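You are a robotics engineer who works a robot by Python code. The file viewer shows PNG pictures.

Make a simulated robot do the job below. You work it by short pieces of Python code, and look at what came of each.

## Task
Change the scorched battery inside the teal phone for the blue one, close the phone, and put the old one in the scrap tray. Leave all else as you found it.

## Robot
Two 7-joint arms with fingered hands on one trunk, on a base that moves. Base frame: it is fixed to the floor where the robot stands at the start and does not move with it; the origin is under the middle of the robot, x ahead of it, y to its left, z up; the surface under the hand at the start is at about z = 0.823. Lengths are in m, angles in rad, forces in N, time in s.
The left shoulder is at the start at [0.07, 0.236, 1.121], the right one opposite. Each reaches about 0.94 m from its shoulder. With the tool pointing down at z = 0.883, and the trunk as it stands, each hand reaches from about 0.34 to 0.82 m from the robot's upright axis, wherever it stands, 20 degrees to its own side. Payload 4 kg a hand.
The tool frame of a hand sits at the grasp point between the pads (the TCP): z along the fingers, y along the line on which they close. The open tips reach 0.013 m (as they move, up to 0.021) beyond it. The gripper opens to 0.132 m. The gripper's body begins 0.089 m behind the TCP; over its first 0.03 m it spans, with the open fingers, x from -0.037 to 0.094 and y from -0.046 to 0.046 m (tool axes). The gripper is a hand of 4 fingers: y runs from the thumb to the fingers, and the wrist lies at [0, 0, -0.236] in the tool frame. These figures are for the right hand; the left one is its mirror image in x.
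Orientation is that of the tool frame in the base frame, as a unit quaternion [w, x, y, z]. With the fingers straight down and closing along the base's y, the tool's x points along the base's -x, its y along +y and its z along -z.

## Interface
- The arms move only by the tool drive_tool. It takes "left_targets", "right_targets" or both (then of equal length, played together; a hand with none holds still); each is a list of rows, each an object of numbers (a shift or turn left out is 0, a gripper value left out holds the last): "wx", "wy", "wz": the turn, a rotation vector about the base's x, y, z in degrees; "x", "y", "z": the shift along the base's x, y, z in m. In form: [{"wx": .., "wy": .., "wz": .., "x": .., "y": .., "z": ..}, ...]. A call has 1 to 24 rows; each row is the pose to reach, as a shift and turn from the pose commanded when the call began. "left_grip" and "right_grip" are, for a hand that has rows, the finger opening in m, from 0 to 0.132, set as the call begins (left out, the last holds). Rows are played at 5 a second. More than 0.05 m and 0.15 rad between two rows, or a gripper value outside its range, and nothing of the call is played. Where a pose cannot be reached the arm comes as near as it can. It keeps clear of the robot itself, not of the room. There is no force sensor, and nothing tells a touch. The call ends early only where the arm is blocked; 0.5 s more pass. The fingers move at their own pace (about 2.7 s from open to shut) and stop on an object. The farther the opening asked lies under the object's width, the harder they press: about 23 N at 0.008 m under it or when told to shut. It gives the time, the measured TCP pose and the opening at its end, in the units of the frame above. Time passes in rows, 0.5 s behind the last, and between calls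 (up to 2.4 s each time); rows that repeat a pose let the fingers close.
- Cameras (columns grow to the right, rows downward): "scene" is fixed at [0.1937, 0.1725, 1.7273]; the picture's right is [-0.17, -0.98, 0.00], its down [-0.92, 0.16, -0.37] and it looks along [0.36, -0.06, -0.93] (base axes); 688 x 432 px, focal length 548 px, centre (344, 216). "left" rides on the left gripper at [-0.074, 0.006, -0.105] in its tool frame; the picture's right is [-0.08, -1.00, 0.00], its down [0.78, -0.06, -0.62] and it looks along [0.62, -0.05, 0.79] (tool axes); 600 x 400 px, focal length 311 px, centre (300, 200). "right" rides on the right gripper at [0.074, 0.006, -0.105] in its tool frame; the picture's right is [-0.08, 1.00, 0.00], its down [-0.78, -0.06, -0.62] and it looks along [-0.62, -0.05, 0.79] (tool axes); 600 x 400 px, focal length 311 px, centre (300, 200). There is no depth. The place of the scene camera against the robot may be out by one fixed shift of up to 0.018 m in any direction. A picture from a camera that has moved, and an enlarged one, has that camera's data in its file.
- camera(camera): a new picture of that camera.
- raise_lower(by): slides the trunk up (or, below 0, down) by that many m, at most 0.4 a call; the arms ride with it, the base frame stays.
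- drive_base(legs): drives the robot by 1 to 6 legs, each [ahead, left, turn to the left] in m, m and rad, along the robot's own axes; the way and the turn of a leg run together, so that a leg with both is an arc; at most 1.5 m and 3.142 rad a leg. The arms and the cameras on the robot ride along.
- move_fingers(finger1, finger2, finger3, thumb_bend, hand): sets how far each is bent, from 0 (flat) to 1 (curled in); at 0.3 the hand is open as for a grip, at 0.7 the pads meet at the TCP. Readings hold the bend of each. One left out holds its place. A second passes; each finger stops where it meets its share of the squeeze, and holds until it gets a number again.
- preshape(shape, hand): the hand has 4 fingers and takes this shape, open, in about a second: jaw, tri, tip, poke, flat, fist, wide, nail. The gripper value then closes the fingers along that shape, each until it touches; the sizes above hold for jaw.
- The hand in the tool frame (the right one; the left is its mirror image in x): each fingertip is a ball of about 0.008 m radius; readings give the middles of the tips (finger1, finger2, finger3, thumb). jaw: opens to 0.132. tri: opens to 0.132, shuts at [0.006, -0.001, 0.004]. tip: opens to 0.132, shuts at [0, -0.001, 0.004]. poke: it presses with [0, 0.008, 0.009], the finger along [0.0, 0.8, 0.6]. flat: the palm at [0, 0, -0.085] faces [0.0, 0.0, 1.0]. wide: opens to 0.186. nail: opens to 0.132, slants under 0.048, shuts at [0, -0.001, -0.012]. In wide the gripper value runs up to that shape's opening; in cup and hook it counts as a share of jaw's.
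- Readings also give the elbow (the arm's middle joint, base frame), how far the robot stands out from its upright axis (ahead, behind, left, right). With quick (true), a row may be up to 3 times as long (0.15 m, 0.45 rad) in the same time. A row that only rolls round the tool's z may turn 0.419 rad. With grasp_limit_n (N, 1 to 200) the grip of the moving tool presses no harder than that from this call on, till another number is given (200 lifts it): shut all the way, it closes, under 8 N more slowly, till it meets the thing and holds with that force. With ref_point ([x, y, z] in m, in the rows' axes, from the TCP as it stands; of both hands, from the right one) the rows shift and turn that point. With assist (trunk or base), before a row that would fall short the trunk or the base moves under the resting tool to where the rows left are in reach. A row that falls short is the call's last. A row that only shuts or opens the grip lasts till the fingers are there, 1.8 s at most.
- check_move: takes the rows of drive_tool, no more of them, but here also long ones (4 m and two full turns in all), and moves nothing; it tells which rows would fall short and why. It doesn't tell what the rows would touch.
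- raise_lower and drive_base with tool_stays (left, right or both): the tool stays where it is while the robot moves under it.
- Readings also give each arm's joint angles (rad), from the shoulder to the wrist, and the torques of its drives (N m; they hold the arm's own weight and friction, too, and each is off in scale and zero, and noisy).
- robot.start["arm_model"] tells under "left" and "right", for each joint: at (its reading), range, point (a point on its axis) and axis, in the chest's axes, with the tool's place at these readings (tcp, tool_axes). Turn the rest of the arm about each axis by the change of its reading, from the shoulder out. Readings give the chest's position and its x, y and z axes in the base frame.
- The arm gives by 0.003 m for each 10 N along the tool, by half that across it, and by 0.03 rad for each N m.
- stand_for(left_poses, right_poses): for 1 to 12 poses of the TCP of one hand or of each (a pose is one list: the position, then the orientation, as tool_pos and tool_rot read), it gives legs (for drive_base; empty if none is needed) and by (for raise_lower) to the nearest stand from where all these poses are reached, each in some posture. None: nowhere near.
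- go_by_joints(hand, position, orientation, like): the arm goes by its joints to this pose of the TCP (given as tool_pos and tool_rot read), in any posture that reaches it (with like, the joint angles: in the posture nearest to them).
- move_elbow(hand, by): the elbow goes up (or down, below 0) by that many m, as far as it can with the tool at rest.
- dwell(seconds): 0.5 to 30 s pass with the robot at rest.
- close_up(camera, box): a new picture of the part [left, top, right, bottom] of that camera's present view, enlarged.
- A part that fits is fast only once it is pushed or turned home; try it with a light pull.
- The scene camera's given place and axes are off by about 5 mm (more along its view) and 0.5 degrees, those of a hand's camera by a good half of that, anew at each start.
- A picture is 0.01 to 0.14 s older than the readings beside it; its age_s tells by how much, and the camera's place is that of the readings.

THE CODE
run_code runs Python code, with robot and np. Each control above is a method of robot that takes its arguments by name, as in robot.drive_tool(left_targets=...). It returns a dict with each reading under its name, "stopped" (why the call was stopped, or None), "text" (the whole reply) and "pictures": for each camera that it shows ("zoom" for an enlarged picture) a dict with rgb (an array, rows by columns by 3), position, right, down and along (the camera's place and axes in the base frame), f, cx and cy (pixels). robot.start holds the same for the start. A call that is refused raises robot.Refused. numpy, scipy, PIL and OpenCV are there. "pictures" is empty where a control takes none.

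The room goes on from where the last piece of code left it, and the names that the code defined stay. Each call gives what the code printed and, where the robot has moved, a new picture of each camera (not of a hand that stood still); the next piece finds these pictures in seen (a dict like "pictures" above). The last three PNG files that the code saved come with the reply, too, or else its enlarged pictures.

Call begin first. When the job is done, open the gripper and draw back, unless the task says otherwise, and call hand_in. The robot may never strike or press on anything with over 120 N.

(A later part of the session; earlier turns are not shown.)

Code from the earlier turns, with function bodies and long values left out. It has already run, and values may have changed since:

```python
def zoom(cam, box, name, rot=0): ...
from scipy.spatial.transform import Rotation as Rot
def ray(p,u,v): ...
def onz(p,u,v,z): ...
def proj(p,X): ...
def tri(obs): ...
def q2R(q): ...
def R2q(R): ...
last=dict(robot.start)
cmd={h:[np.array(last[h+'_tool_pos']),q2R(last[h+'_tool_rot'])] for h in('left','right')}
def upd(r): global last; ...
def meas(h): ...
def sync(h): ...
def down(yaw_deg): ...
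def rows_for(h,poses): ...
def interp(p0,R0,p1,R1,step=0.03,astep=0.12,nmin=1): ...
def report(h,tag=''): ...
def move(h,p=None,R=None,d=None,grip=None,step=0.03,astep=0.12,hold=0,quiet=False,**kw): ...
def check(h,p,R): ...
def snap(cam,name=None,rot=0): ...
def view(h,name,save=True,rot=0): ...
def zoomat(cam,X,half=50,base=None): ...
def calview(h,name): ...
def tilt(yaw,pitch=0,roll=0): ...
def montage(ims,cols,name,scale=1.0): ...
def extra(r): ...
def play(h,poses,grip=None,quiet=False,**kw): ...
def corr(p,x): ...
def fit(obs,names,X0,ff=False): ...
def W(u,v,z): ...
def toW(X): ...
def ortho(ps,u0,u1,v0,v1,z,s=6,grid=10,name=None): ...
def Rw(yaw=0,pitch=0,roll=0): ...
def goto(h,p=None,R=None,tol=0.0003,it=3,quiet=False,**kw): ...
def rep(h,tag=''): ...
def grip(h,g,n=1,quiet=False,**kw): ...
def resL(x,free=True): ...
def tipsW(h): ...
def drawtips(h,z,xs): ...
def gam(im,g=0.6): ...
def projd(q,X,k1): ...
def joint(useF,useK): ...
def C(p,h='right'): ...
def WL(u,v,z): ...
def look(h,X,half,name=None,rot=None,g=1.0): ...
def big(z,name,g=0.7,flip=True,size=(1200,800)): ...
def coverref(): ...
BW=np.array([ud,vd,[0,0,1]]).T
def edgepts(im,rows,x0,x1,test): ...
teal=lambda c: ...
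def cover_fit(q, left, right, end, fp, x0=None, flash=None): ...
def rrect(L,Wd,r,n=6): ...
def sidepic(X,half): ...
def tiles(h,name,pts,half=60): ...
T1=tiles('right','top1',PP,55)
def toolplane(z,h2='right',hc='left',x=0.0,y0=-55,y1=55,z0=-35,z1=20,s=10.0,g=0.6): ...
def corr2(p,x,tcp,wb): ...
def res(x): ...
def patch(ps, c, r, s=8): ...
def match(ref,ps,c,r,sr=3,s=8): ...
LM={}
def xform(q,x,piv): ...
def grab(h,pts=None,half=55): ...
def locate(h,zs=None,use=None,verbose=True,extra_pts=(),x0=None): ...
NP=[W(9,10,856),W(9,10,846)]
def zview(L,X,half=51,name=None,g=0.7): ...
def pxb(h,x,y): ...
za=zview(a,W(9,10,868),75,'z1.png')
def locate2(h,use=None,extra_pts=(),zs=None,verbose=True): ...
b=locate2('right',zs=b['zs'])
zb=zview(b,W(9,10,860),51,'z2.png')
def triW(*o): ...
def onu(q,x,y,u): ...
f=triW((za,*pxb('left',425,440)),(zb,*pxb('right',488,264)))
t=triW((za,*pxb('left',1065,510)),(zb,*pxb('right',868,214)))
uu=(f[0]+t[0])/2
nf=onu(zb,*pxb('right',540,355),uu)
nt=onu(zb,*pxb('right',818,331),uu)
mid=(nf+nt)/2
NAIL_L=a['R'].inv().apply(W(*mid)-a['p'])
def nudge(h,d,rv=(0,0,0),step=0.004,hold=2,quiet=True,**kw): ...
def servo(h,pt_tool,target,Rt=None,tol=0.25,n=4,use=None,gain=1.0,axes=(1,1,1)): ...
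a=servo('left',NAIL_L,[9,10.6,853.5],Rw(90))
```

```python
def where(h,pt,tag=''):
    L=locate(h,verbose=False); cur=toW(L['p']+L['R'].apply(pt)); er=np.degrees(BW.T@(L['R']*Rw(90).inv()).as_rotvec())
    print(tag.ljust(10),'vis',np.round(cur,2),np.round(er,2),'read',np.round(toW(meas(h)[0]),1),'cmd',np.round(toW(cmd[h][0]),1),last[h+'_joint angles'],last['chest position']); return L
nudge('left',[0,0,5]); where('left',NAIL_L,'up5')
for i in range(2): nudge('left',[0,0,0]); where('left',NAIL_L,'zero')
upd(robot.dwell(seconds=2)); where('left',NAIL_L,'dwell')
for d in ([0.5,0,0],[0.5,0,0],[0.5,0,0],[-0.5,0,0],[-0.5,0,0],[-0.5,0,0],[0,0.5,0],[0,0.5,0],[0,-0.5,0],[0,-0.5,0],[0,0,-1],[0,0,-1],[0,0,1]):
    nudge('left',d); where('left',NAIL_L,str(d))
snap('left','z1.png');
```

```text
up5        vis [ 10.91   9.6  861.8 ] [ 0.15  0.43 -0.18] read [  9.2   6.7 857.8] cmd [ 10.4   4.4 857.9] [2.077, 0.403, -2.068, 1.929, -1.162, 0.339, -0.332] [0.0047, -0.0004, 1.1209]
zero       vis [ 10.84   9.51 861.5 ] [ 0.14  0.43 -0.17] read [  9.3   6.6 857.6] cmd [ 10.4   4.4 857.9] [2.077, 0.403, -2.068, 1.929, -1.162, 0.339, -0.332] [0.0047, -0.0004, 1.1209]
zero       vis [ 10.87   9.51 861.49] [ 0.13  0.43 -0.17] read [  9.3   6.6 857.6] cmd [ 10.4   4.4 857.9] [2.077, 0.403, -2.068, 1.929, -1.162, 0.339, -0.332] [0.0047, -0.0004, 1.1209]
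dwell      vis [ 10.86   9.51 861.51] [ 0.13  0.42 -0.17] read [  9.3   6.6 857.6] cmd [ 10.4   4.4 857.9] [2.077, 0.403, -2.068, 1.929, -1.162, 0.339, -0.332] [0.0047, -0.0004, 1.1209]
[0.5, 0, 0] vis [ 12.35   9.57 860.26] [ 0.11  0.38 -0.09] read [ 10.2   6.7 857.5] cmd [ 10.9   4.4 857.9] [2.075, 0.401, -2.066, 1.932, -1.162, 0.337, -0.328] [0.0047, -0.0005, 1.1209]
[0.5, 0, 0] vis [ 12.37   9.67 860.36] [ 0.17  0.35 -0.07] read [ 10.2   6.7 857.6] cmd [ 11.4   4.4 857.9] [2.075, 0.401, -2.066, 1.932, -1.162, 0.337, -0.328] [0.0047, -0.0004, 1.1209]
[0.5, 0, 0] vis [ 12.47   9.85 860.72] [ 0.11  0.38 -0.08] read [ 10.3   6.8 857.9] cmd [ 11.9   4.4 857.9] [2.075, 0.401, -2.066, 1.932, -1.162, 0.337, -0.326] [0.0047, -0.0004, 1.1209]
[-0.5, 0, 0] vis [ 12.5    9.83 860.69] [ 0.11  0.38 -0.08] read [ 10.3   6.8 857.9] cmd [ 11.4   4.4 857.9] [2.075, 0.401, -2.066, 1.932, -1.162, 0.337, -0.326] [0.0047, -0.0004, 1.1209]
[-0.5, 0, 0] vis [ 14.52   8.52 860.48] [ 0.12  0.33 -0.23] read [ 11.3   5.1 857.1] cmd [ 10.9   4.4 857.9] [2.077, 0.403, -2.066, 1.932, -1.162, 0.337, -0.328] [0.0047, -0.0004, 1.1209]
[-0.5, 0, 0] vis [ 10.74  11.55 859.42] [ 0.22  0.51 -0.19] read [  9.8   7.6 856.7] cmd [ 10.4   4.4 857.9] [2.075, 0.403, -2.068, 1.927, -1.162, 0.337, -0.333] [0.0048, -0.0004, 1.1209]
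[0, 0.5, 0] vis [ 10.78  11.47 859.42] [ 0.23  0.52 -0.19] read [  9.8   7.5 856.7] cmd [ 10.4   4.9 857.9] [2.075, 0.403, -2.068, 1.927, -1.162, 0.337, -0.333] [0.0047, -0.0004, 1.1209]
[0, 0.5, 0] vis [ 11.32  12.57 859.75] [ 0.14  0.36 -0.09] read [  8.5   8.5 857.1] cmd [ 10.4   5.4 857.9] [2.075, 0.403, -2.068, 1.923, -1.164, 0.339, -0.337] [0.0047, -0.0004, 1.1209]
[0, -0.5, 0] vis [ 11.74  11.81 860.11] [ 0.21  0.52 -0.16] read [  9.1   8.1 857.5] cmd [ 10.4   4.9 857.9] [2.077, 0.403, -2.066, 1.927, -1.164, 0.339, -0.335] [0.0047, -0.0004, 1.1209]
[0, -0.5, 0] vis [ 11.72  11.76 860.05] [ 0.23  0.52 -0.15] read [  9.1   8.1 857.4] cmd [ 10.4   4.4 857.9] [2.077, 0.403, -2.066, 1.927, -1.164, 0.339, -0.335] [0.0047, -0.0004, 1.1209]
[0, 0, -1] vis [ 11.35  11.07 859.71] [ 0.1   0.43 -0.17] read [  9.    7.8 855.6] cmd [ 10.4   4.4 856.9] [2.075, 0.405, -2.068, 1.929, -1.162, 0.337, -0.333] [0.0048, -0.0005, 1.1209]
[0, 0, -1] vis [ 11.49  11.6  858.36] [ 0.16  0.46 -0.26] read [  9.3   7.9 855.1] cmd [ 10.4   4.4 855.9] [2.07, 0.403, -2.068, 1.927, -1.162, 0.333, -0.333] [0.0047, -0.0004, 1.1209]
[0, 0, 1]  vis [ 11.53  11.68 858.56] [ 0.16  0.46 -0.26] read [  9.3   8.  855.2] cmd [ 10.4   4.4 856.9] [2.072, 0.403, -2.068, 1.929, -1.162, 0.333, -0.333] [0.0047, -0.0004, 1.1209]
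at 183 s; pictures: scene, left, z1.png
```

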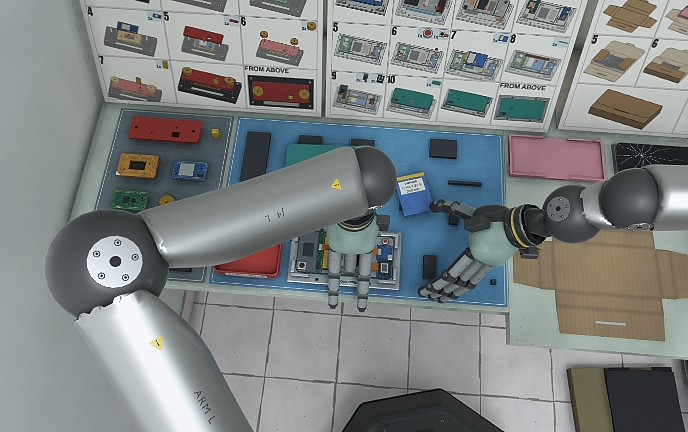

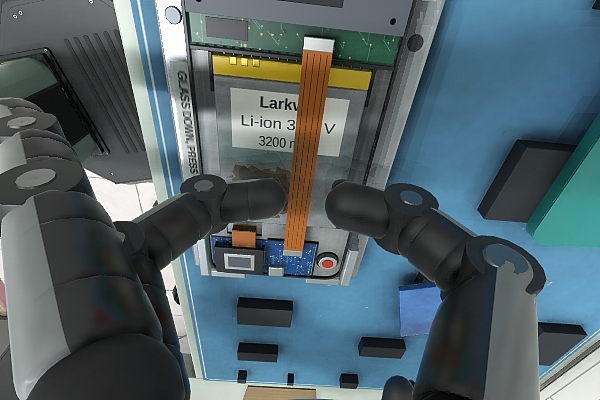

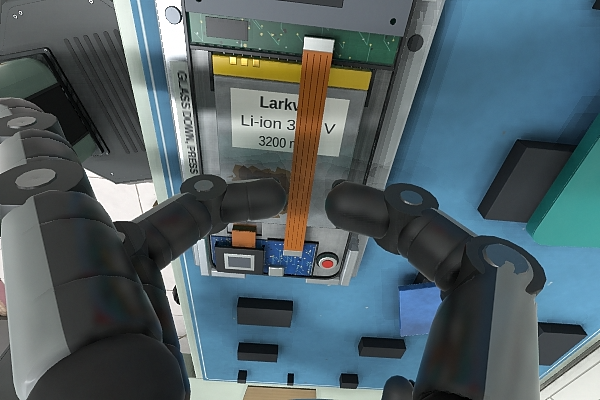

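```python
def trunk(dz):
    r=upd(robot.raise_lower(by=dz/1000))
    for h in cmd: cmd[h][0]=cmd[h][0]+[0,0,dz/1000]
    ex=extra(r)
    if ex or r['stopped']: print('NOTE',ex,r['stopped'])
for dz in (3,1,0.5,-0.5,-1,-3,2):
    trunk(dz); where('left',NAIL_L,'trunk %g'%dz)
def base(du,dv,turn=0):
    d=BW@np.array([du,dv,0])/1000; hd=last['robot x, y, heading'][2]; dl=Rot.from_euler('z',-hd).apply(d)
    r=upd(robot.drive_base(legs=[[float(dl[0]),float(dl[1]),float(turn)]]))
    for h in cmd: cmd[h][0]=cmd[h][0]+d
    ex=extra(r)
    if ex or r['stopped']: print('NOTE',ex,r['stopped'])
for d in ((0,-1),(0,-1),(-1,0),(-1,0),(0.5,0),(0,0.5)):
    base(*d); where('left',NAIL_L,'base %s'%(d,)); print(last['robot x, y, heading'],last['time'])
snap('left','z1.png');
```

```text
trunk 3    vis [ 11.69  10.53 860.28] [ 0.18  0.41 -0.16] read [ 10.3   7.3 857.9] cmd [ 10.4   4.4 859.9] [2.087, 0.398, -2.08, 1.93, -1.148, 0.344, -0.328] [0.0045, -0.0005, 1.1214]
trunk 1    vis [ 11.78  12.15 861.8 ] [ 0.18  0.48 -0.19] read [  9.4   8.3 859.9] cmd [ 10.4   4.4 860.9] [2.089, 0.398, -2.079, 1.929, -1.152, 0.347, -0.33] [0.0047, -0.0004, 1.1213]
trunk 0.5  vis [ 10.24  11.65 862.81] [ 0.22  0.35 -0.14] read [  9.2   6.8 859.4] cmd [ 10.4   4.4 861.4] [2.084, 0.4, -2.082, 1.932, -1.148, 0.339, -0.328] [0.0039, -0.0008, 1.1254]
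trunk -0.5 vis [ 10.32  11.7  862.6 ] [ 0.27  0.44 -0.13] read [  9.3   7.1 859.7] cmd [ 10.4   4.4 860.9] [2.084, 0.4, -2.082, 1.932, -1.148, 0.34, -0.328] [0.004, -0.0009, 1.1254]
trunk -1   vis [ 11.12  10.66 862.28] [ 0.23  0.47 -0.16] read [  9.2   7.8 858.7] cmd [ 10.4   4.4 859.9] [2.082, 0.4, -2.082, 1.932, -1.147, 0.339, -0.328] [0.0041, -0.0009, 1.1254]
trunk -3   vis [  9.18  10.55 859.73] [ 0.12  0.49 -0.2 ] read [  7.9   6.8 856.3] cmd [ 10.4   4.4 856.9] [2.086, 0.4, -2.082, 1.932, -1.148, 0.34, -0.328] [0.0039, -0.0, 1.1205]
trunk 2    vis [ 11.37  10.79 859.74] [ 0.15  0.44 -0.11] read [  9.5   6.5 857.6] cmd [ 10.4   4.4 858.9] [2.089, 0.4, -2.08, 1.93, -1.15, 0.346, -0.33] [0.004, -0.0, 1.1205]
base (0, -1) vis [ 10.8    9.48 859.86] [ 0.2   0.49 -0.09] read [  8.3   5.8 856.9] cmd [ 10.4   3.4 858.9] [2.089, 0.4, -2.08, 1.93, -1.15, 0.346, -0.328] [0.0025, -0.0005, 1.12]
[-0.0013, -0.0011, 0.0] 188.2
base (0, -1) vis [ 11.88   8.71 859.97] [ 0.21  0.42 -0.14] read [  9.9   5.7 857.4] cmd [ 10.4   2.4 858.9] [2.089, 0.4, -2.08, 1.93, -1.15, 0.346, -0.328] [0.001, -0.0005, 1.1207]
[-0.004, 0.0007, 0.005] 188.9
base (-1, 0) vis [  8.15   8.19 861.46] [-0.    0.37 -0.16] read [  7.1   4.4 858.4] cmd [  9.4   2.4 858.9] [2.089, 0.4, -2.08, 1.93, -1.15, 0.346, -0.33] [0.0014, 0.0011, 1.1205]
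[-0.0025, -0.0001, 0.006] 189.6
base (-1, 0) vis [  9.78   9.1  859.63] [ 0.15  0.35 -0.09] read [  8.1   5.7 857.5] cmd [  8.4   2.4 858.9] [2.089, 0.4, -2.08, 1.93, -1.15, 0.346, -0.33] [0.002, 0.0025, 1.1195]
[-0.0037, 0.001, 0.0] 190.3
base (0.5, 0) vis [ 10.     9.03 859.69] [ 0.23  0.43 -0.09] read [  8.5   5.6 857.6] cmd [  8.9   2.4 858.9] [2.089, 0.4, -2.08, 1.93, -1.15, 0.346, -0.33] [0.002, 0.002, 1.1195]
[-0.0037, 0.001, 0.0] 190.8
base (0, 0.5) vis [ 10.13   9.06 859.7 ] [ 0.23  0.43 -0.09] read [  8.7   5.7 857.6] cmd [  8.9   2.9 858.9] [2.089, 0.4, -2.08, 1.93, -1.15, 0.346, -0.33] [0.0016, 0.0017, 1.1196]
[-0.0037, 0.0009, 0.0] 191.3
at 191 s; pictures: scene, z1.png
```

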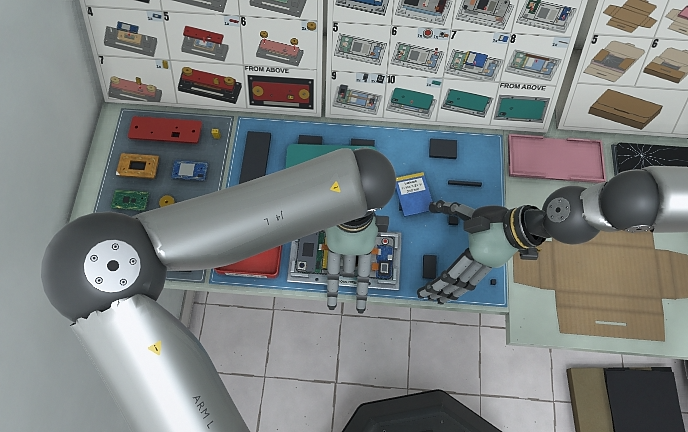

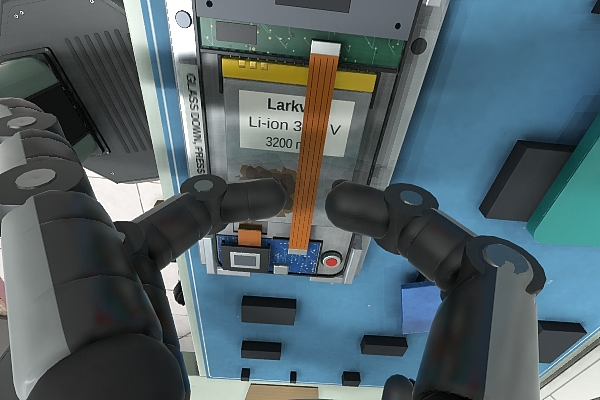

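```python
def servo(h,pt_tool,target,Rt=None,tol=(0.6,0.6,0.5),n=6,use=None,gain=0.7,rtol=0.5,verbose=True):
    tol=np.array(tol)
    for i in range(n+1):
        L=locate(h,use=use,verbose=False); cur=toW(L['p']+L['R'].apply(pt_tool)); e=(np.array(target)-cur)
        er=np.degrees(BW.T@(Rt*L['R'].inv()).as_rotvec()) if Rt is not None else np.zeros(3)
        if verbose: print(' servo',np.round(cur,2),'rot err',np.round(er,2),'cmd',np.round(toW(cmd[h][0]),1))
        if i==n or ((np.abs(e)<tol).all() and np.abs(er).max()<rtol): break
        g=np.where(np.abs(e)>3,1-0.9/np.maximum(np.abs(e),1),gain); g=np.where(np.abs(e)<tol*0.6,0,g)
        nudge(h,e*g,np.where(np.abs(er)>rtol*0.8,er*0.7,0),hold=1)
    L['cur']=cur
    return L
a=servo('left',NAIL_L,[9,10.6,851],Rw(90),tol=(1.5,1,1),n=4)
a=servo('left',NAIL_L,[9,10.6,847.0],Rw(90),tol=(1.5,1,0.5),n=4)
b=locate2('right'); zb=zview(b,W(9,10,850),51,'z1.png')
print(last['left_fingertips'],last['left_joint torques'])
```

```text
servo [ 10.13   9.06 859.7 ] rot err [-0.23 -0.43  0.09] cmd [  8.9   2.9 858.9]
 servo [  7.35   8.56 853.26] rot err [-0.03 -0.36  0.19] cmd [  8.1   3.9 851.1]
 servo [ 10.66  10.59 850.09] rot err [-0.12 -0.33  0.11] cmd [  9.3   5.4 849.5]
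 servo [ 10.1   11.63 853.62] rot err [-0.28 -0.45  0.09] cmd [  8.1   5.4 850.2]
 servo [  7.45  12.11 849.19] rot err [-0.04  0.29  0.15] cmd [  7.4   4.6 848.3]
 servo [  7.45  12.11 849.19] rot err [-0.04  0.29  0.15] cmd [  7.4   4.6 848.3]
 servo [  7.21   9.3  848.81] rot err [0.04 0.31 0.06] cmd [  8.4   3.6 846.8]
 servo [ 10.27  10.05 848.94] rot err [0.15 0.29 0.05] cmd [  9.7   4.5 845.5]
 servo [  7.93   9.81 845.84] rot err [-0.07  0.18  0.07] cmd [  8.8   4.5 844.2]
 servo [  8.14  10.13 845.94] rot err [-0.04  0.23  0.08] cmd [  9.6   5.1 845. ]
right n 7 med res 0.05 bad [] TCP(P) [152.62   5.58 881.93] minus reading [5.95 2.48 0.03] rot [ 0.33 -0.51 -0.34]
[[-0.0236, 0.098, -0.0074], [-0.0002, 0.0159, -0.0109], [0.0227, 0.1013, -0.01], [-0.0002, -0.0173, -0.0132]] [17.73, 0.11, 6.13, -2.9, 0.15, 0.4, 0.26]
at 197 s; pictures: scene, left, z1.png
```

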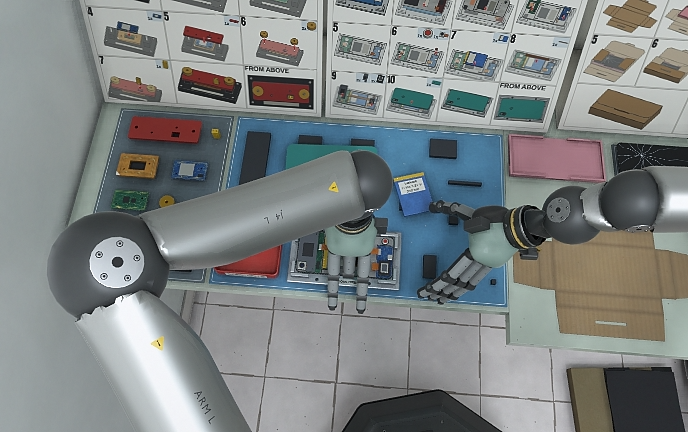

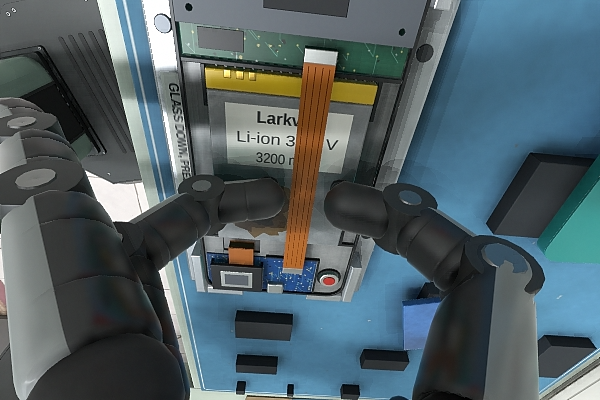

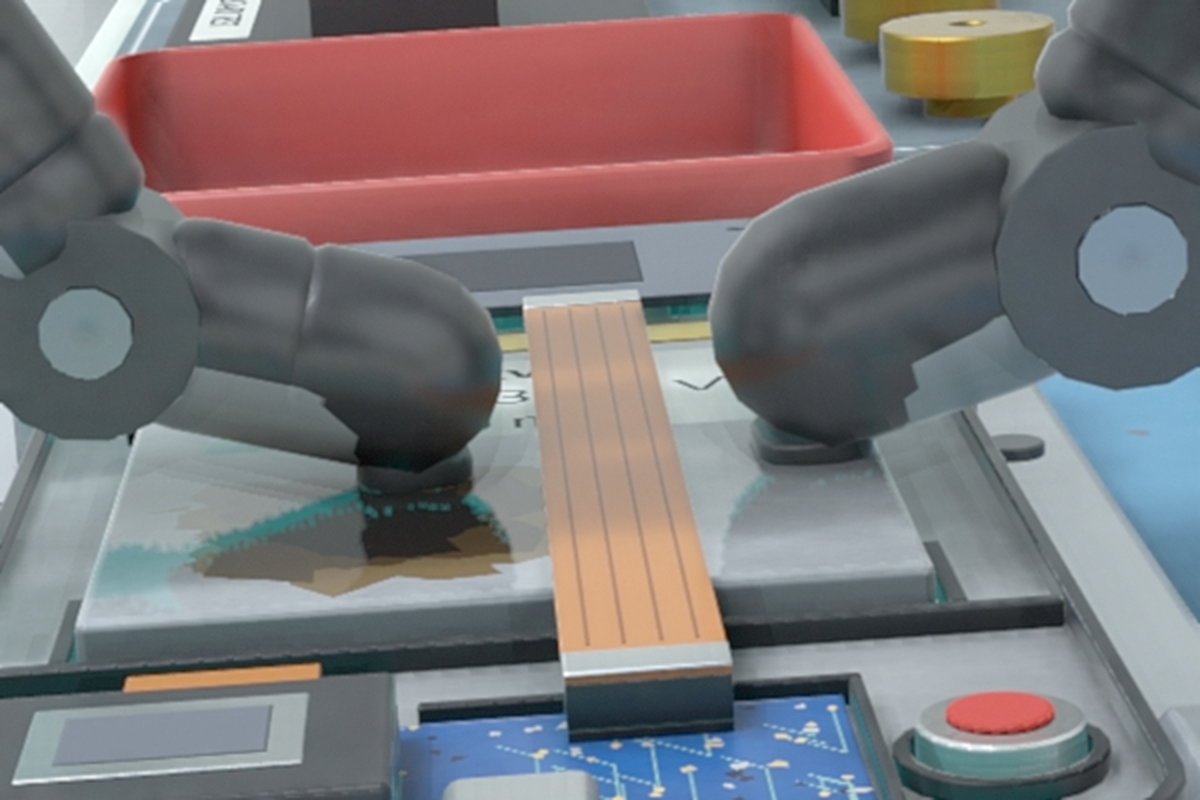

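```python
grip('left',0.0,8,grasp_limit_n=5)
a=locate('left'); flexPick=a; print(toW(a['p']+a['R'].apply(NAIL_L)))
zb=zview(b,W(9,10,850),51,'z1.png')
za=zview(a,W(9,10,850),75,'z2.png')
flexRefZ=[zview(a,W(-42,10,846),51),zview(a,W(61,10,846),51)]
```

```text
left ask 0.0 gap 0.0046 bend [0.18, 0.73, 0.18, 0.89] tips [[-0.0231, 0.0862, 0.0001], [0.0001, 0.0098, -0.0108], [0.0229, 0.087, -0.0005], [-0.0001, -0.0122, -0.0133]]
left n 14 med res 0.07 bad [] TCP(P) [  4.71   7.63 843.34] minus reading [-1.26  0.79 -2.46] rot [ 0.68 -0.54 -0.97]
[  8.5296   9.3626 845.842 ]
at 199 s; pictures: scene, left, z1.png, z2.png
```

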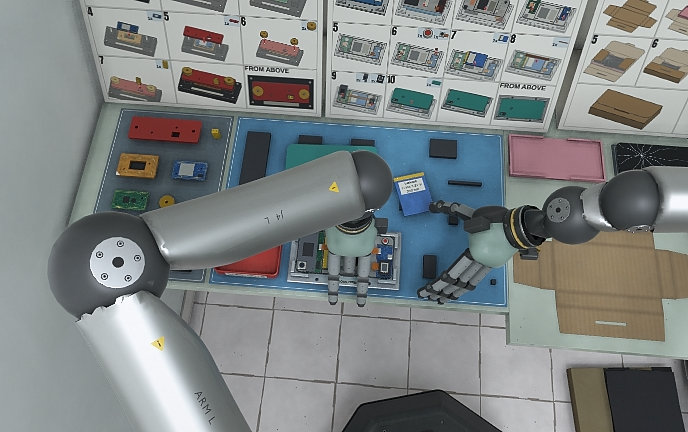

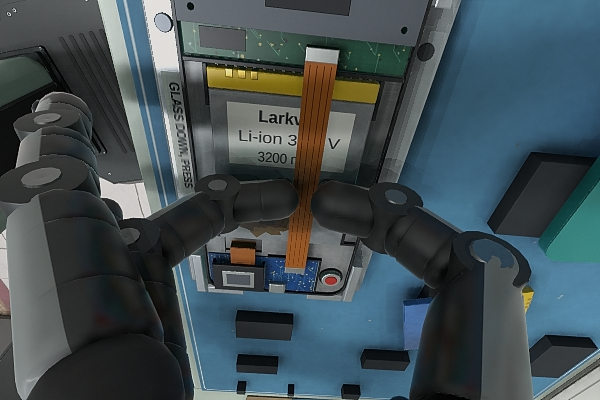

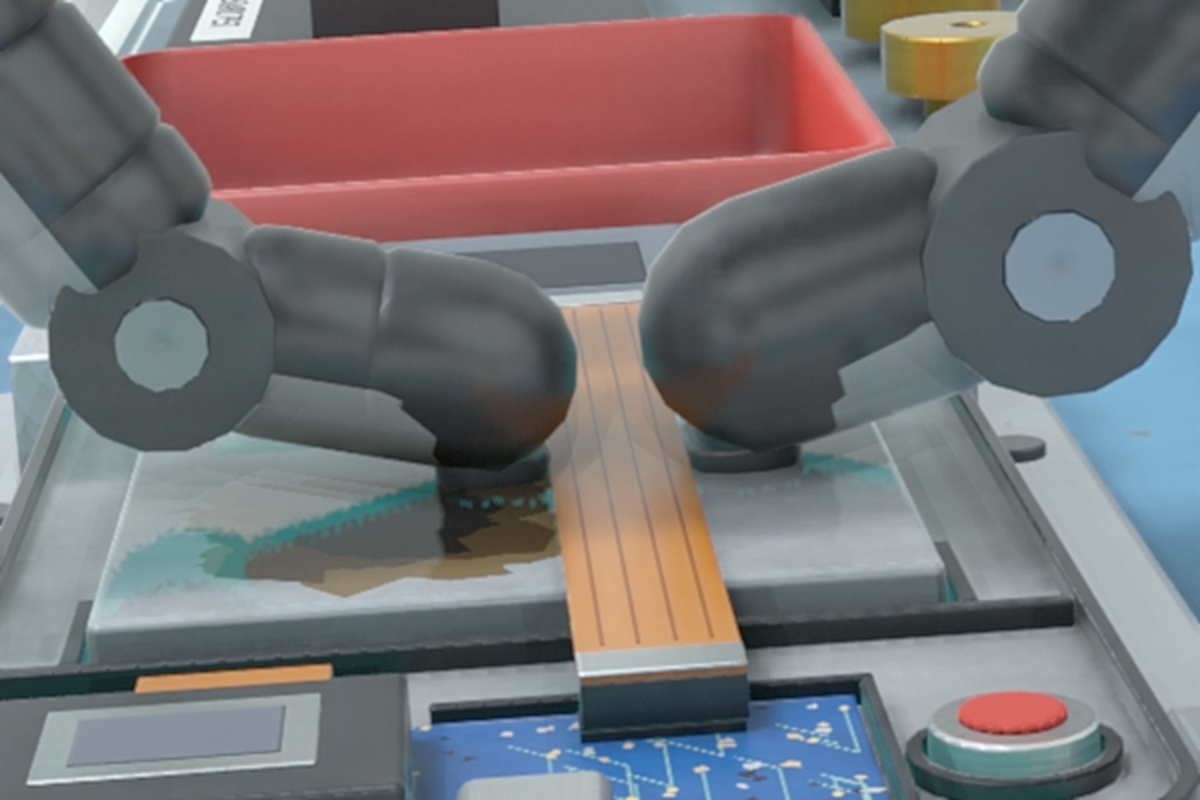

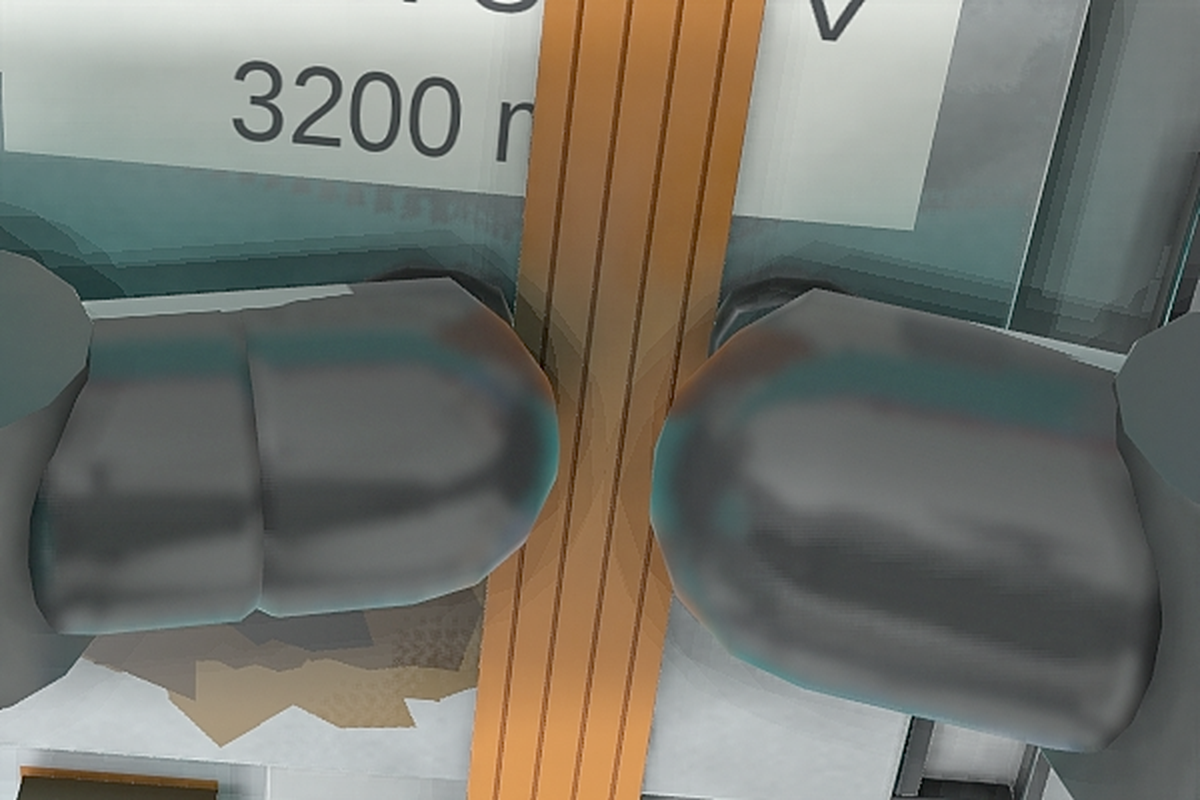

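```python
PH=[n for n in LM if n not in('l1','l2','sl','sr')]
PH2=[n for n in PH if n not in('b1','b2','b3','b4','b5')]
ims=[]
for i in range(2):
    nudge('left',[0,0,2.5],step=0.00125,hold=1)
    a=locate('left',use=PH); print(toW(a['p']+a['R'].apply(NAIL_L)),last['left_finger_gap'])
    zb=zview(b,W(9,10,850),51); ims.append(gam(zb['rgb'],0.7)[::-1,::-1]); ims.append(a['zs'][0]['rgb'])
montage(ims,2,'z1.png')
```

```text
left n 14 med res 0.07 bad [] TCP(P) [  6.71   8.31 845.27] minus reading [-0.16  0.92 -3.33] rot [ 1.75  0.14 -0.9 ]
[ 10.5529  10.0019 847.7557] 0.0041
left n 14 med res 0.08 bad [] TCP(P) [  6.27   8.   843.28] minus reading [-0.22  0.72 -6.51] rot [-0.49  1.3  -1.88]
[ 10.1907   9.7185 845.6313] 0.0043
at 200 s; pictures: scene, left, z1.png
```

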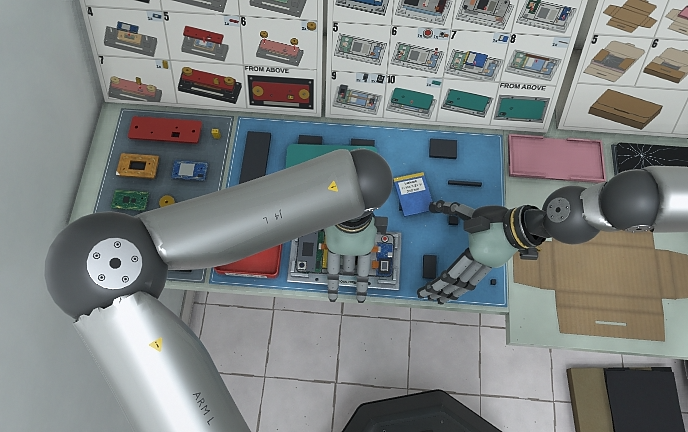

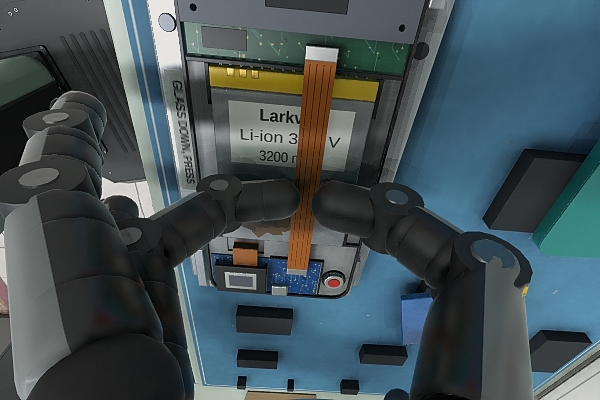

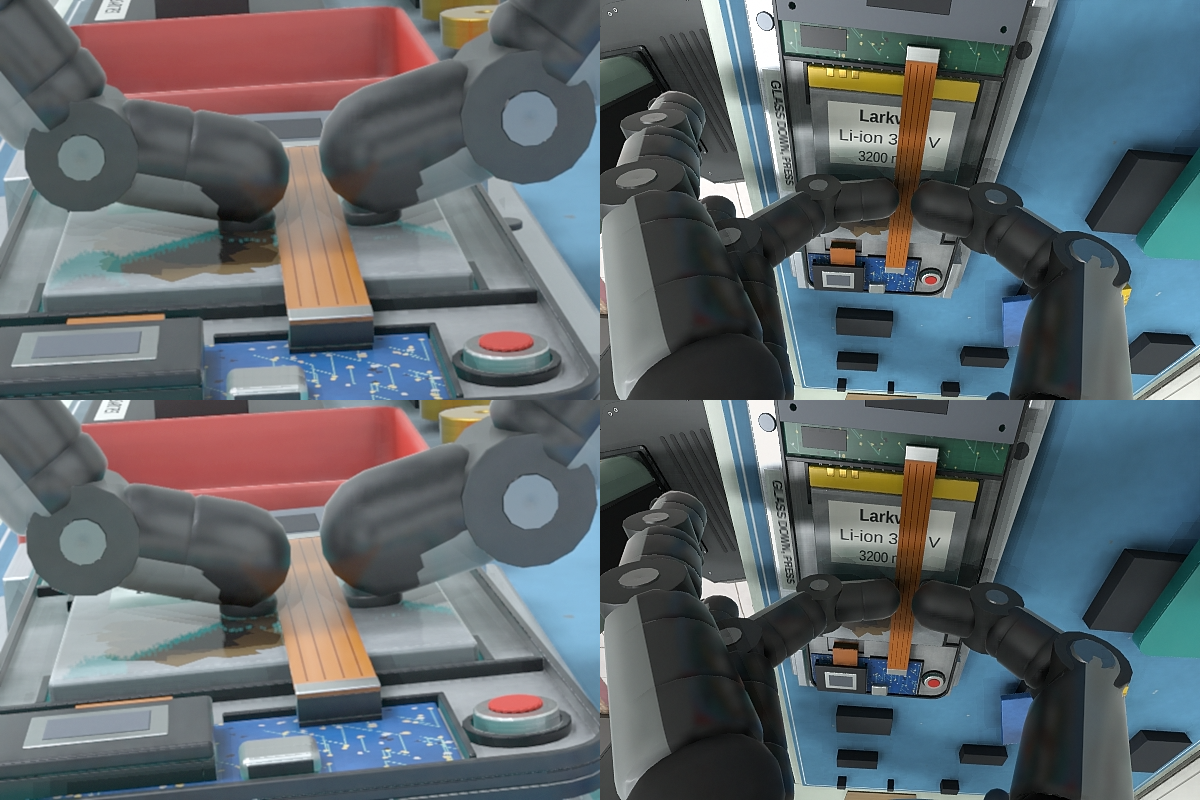

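```python
def phone_vs_holder(L):
    out={}
    for n in('l1','l2','sl','sr'):
        l=LM[n]; m=match(l['ref'],L['qs'],l['c'],l['r'],4)
        if m is not None and m[1]>0.7: out[n]=np.round(m[0],2)
    print('holder marks seen from the phone frame',out)
for i in range(2):
    nudge('left',[0,0,-2.3],step=0.0012,hold=1)
    a=locate('left',use=PH); print(toW(a['p']+a['R'].apply(NAIL_L)),last['left_finger_gap']); phone_vs_holder(a)
zb=zview(b,W(40,5,846),70,'z1.png')
sync('right')
move('right',W(175,-14,905),Rw(90,-45))
upd(robot.preshape(shape='poke',hand='right')); print(last['right_fingertips'],last['right_bend'])
print(check('right',W(38,-6,855),Rw(90,-50)).split('\n')[0])
```

```text
left n 14 med res 0.08 bad [] TCP(P) [  6.19   7.   842.75] minus reading [ 0.5  -0.18 -5.95] rot [-0.15  0.44 -1.78]
[ 10.0685   8.7119 845.1676] 0.0043
holder marks seen from the phone frame {'l1': array([-1.07, -1.07])}
left n 14 med res 0.08 bad [] TCP(P) [  6.04   9.22 842.54] minus reading [ 0.41  1.02 -3.26] rot [ 0.72 -0.62 -0.92]
[  9.8501  10.9523 845.0525] 0.0042
holder marks seen from the phone frame {'l1': array([ 0.71, -0.79])}
 right t 202.8 pos [ 0.4243 -0.0483  0.9048] err mm [ 1.8  1.  -0.2] rot err [-0.11 -0.11 -0.25] gap 0.1312 stop None
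[[0.0231, 0.0075, -0.029], [-0.0003, 0.01, -0.0319], [-0.0235, 0.0086, -0.0295], [-0.0003, 0.0038, 0.0039]] [0.81, 0.8, 0.81, 0.33]
every row is in reach
at 204 s; pictures: scene, right, left, z1.png
```

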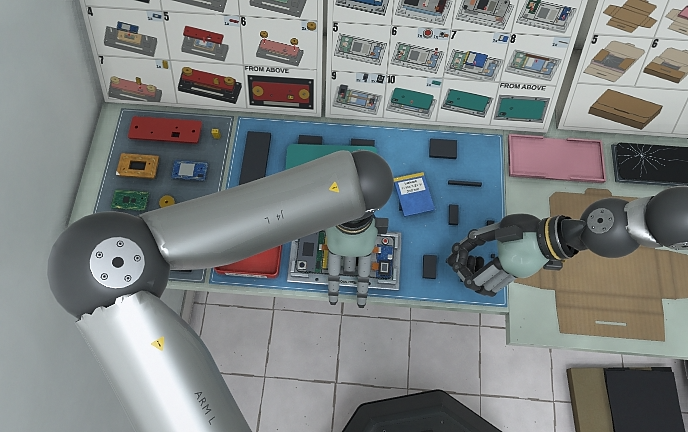

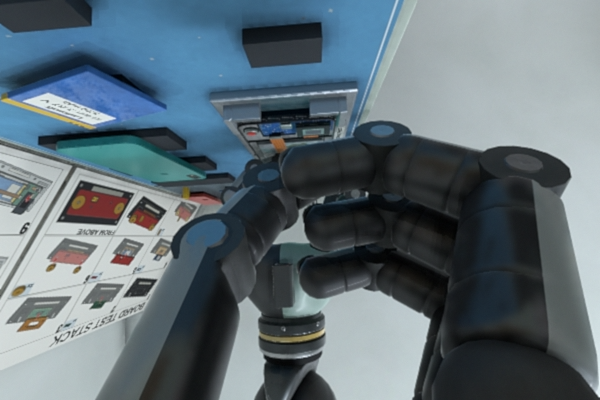

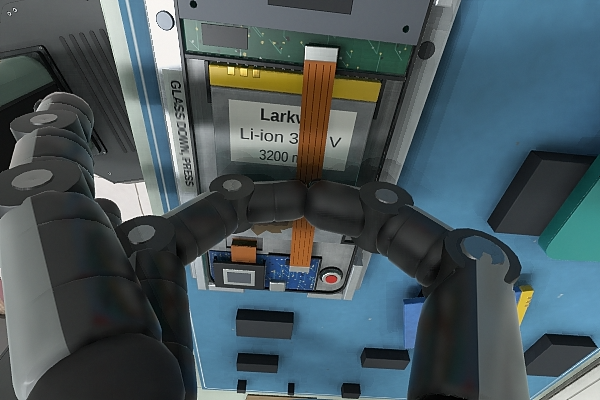

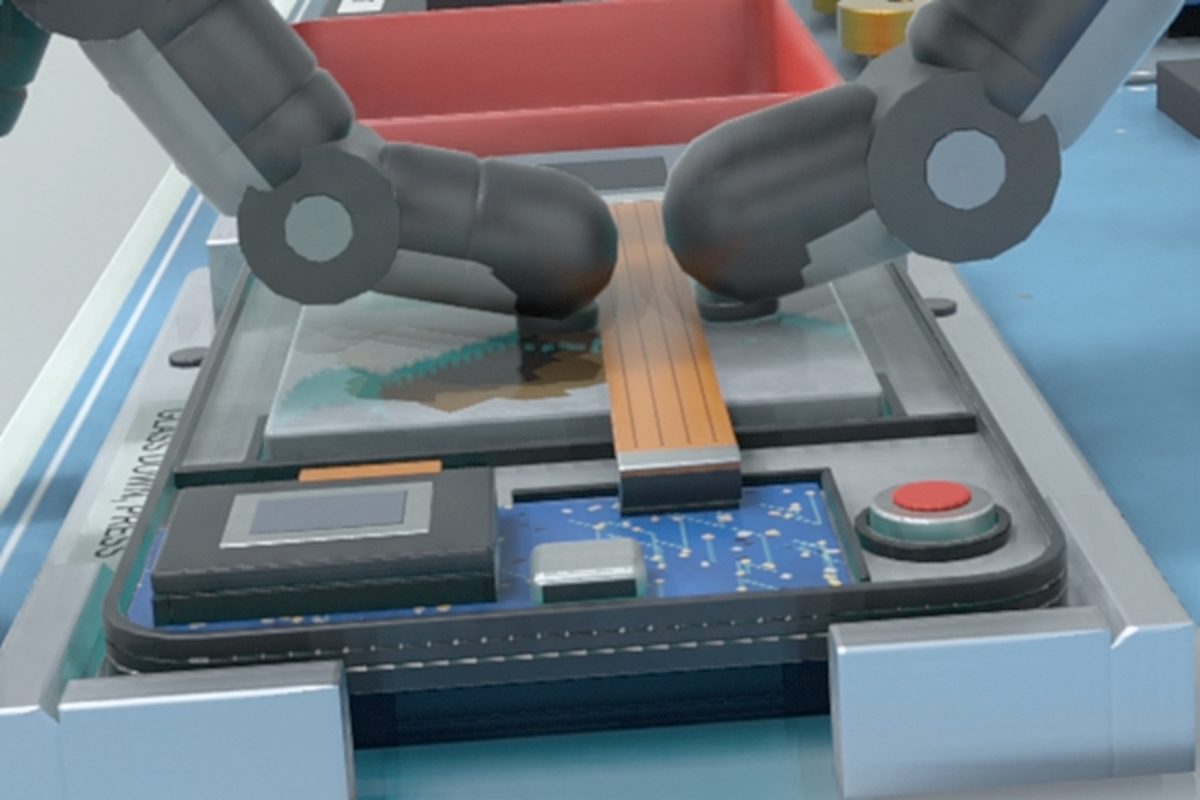

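```python
print(last['left_finger_gap'],last['left_fingertips'])
a=locate('left',use=PH); print(toW(a['p']+a['R'].apply(NAIL_L)))
za=zview(a,W(9,10,850),60,'z1.png')
upd(robot.preshape(shape='jaw',hand='right'))
move('right',W(150,10,880),Rw(90,-40),hold=1)
b=locate2('right',use=PH); zb=zview(b,W(9,10,850),51,'z2.png')
print(last['left_finger_gap'],last['left_fingertips'])
```

```text
0.0 [[-0.0235, 0.0856, -0.0003], [0.0002, 0.0044, -0.0116], [0.0232, 0.0881, -0.001], [-0.0001, -0.0082, -0.013]]
left n 14 med res 0.07 bad [] TCP(P) [  7.9    8.66 842.79] minus reading [ 0.52  0.84 -2.9 ] rot [ 0.7  -0.46 -0.86]
[ 11.7252  10.3941 845.2857]
 right t 206.4 pos [ 0.4539 -0.03    0.8813] err mm [1.9 1.  1.3] rot err [ 0.18 -0.21 -0.38] gap 0.1315 stop None
right n 5 med res 0.03 bad [] TCP(P) [153.33  13.96 882.4 ] minus reading [4.8  2.33 1.1 ] rot [ 0.18 -0.76  0.2 ]
0.0 [[-0.0229, 0.0832, 0.0007], [0.0002, 0.0044, -0.0116], [0.0233, 0.0826, 0.0023], [-0.0002, -0.0086, -0.0127]]
at 206 s; pictures: scene, right, z1.png, z2.png
```

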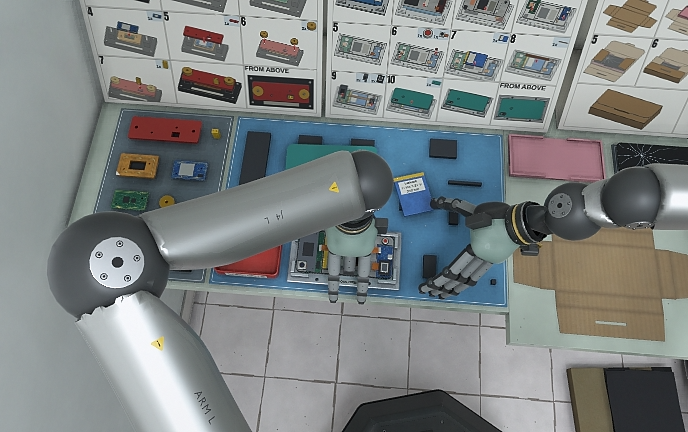

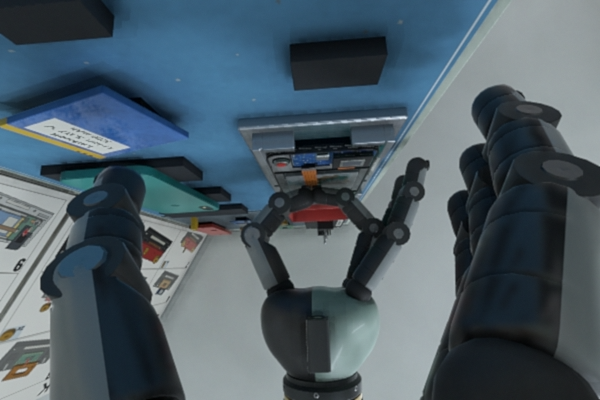

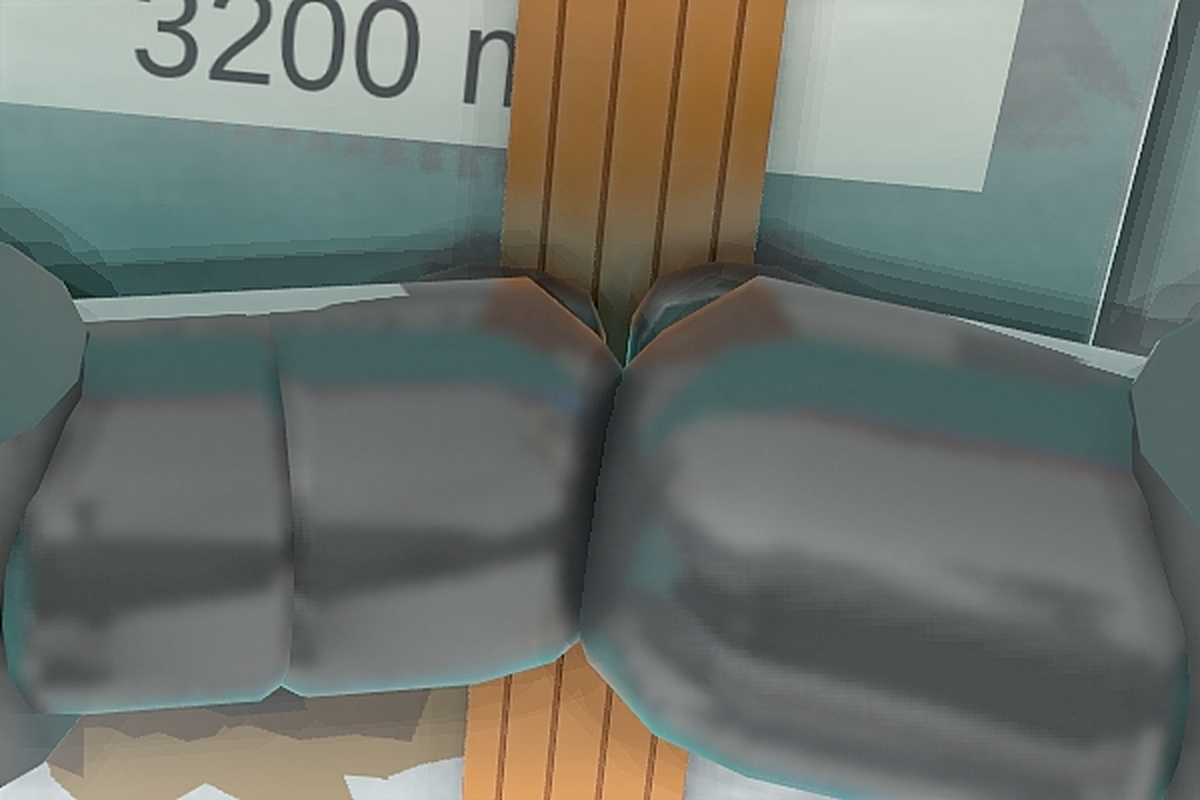

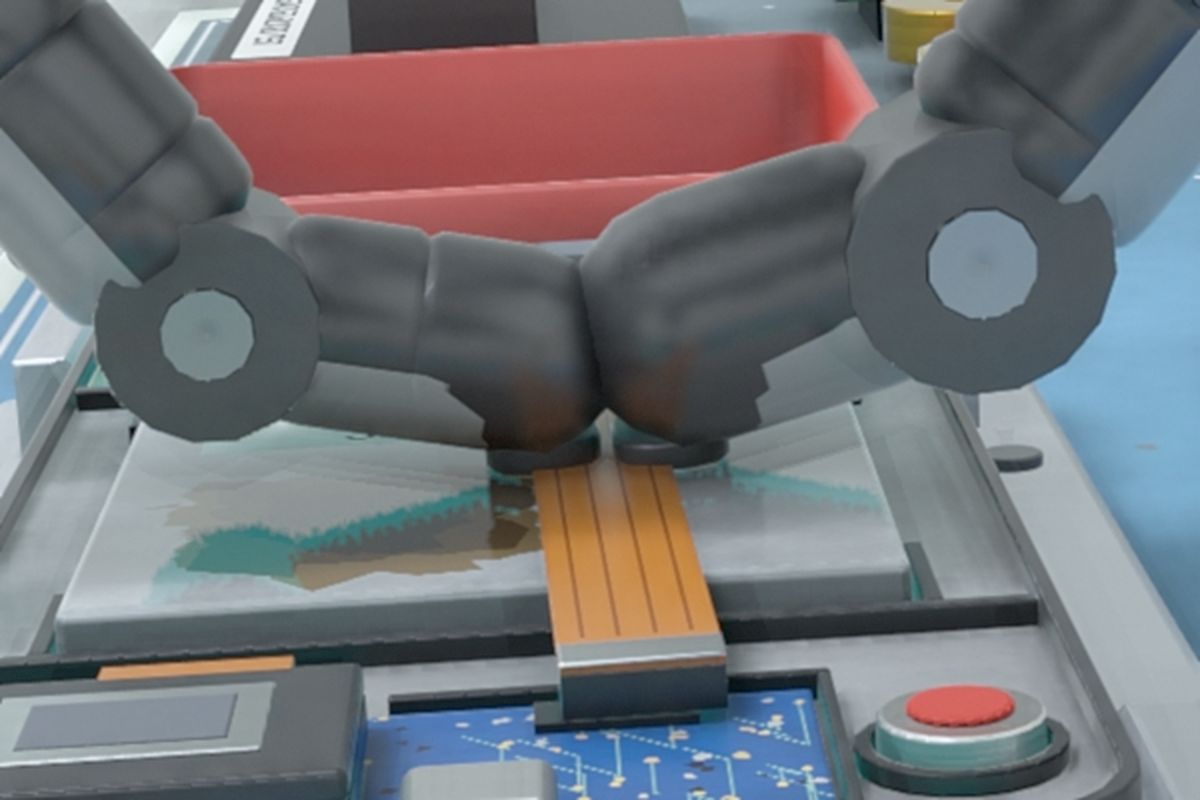

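```python
nudge('left',[0,0,8],step=0.002,hold=1)
grip('left',0.015,3)
a=locate('left',use=PH); print(toW(a['p']+a['R'].apply(NAIL_L))); phone_vs_holder(a)
b=locate2('right',use=PH)
za=zview(a,W(-43,10,845),51,'z1.png'); zb=zview(b,W(55,10,846),51,'z2.png')
zc=zview(a,W(61,10,845),51)
montage([ortho(a['qs']+[za,zc],-55,75,-5,25,846.4,s=9,grid=5),ortho(T1,-55,75,-5,25,846.4,s=9,grid=5)],1,'z3.png')
```

```text
left ask 0.015 gap 0.014 bend [0.01, 0.71, 0.01, 0.55] tips [[-0.0236, 0.1018, -0.0117], [0.0, 0.0151, -0.0109], [0.0231, 0.1025, -0.0117], [-0.0001, -0.0178, -0.0129]]
left n 14 med res 0.05 bad [] TCP(P) [  7.3    8.38 852.22] minus reading [-0.38  1.72 -1.28] rot [ 0.56 -0.53 -0.8 ]
[ 11.1168  10.1221 854.7104]
holder marks seen from the phone frame {'l1': array([-0.12, -0.85])}
right n 11 med res 0.07 bad [] TCP(P) [154.23  13.15 882.6 ] minus reading [5.78 1.65 1.1 ] rot [ 0.33 -0.51 -0.28]
at 209 s; pictures: scene, left, z1.png, z2.png, z3.png
```

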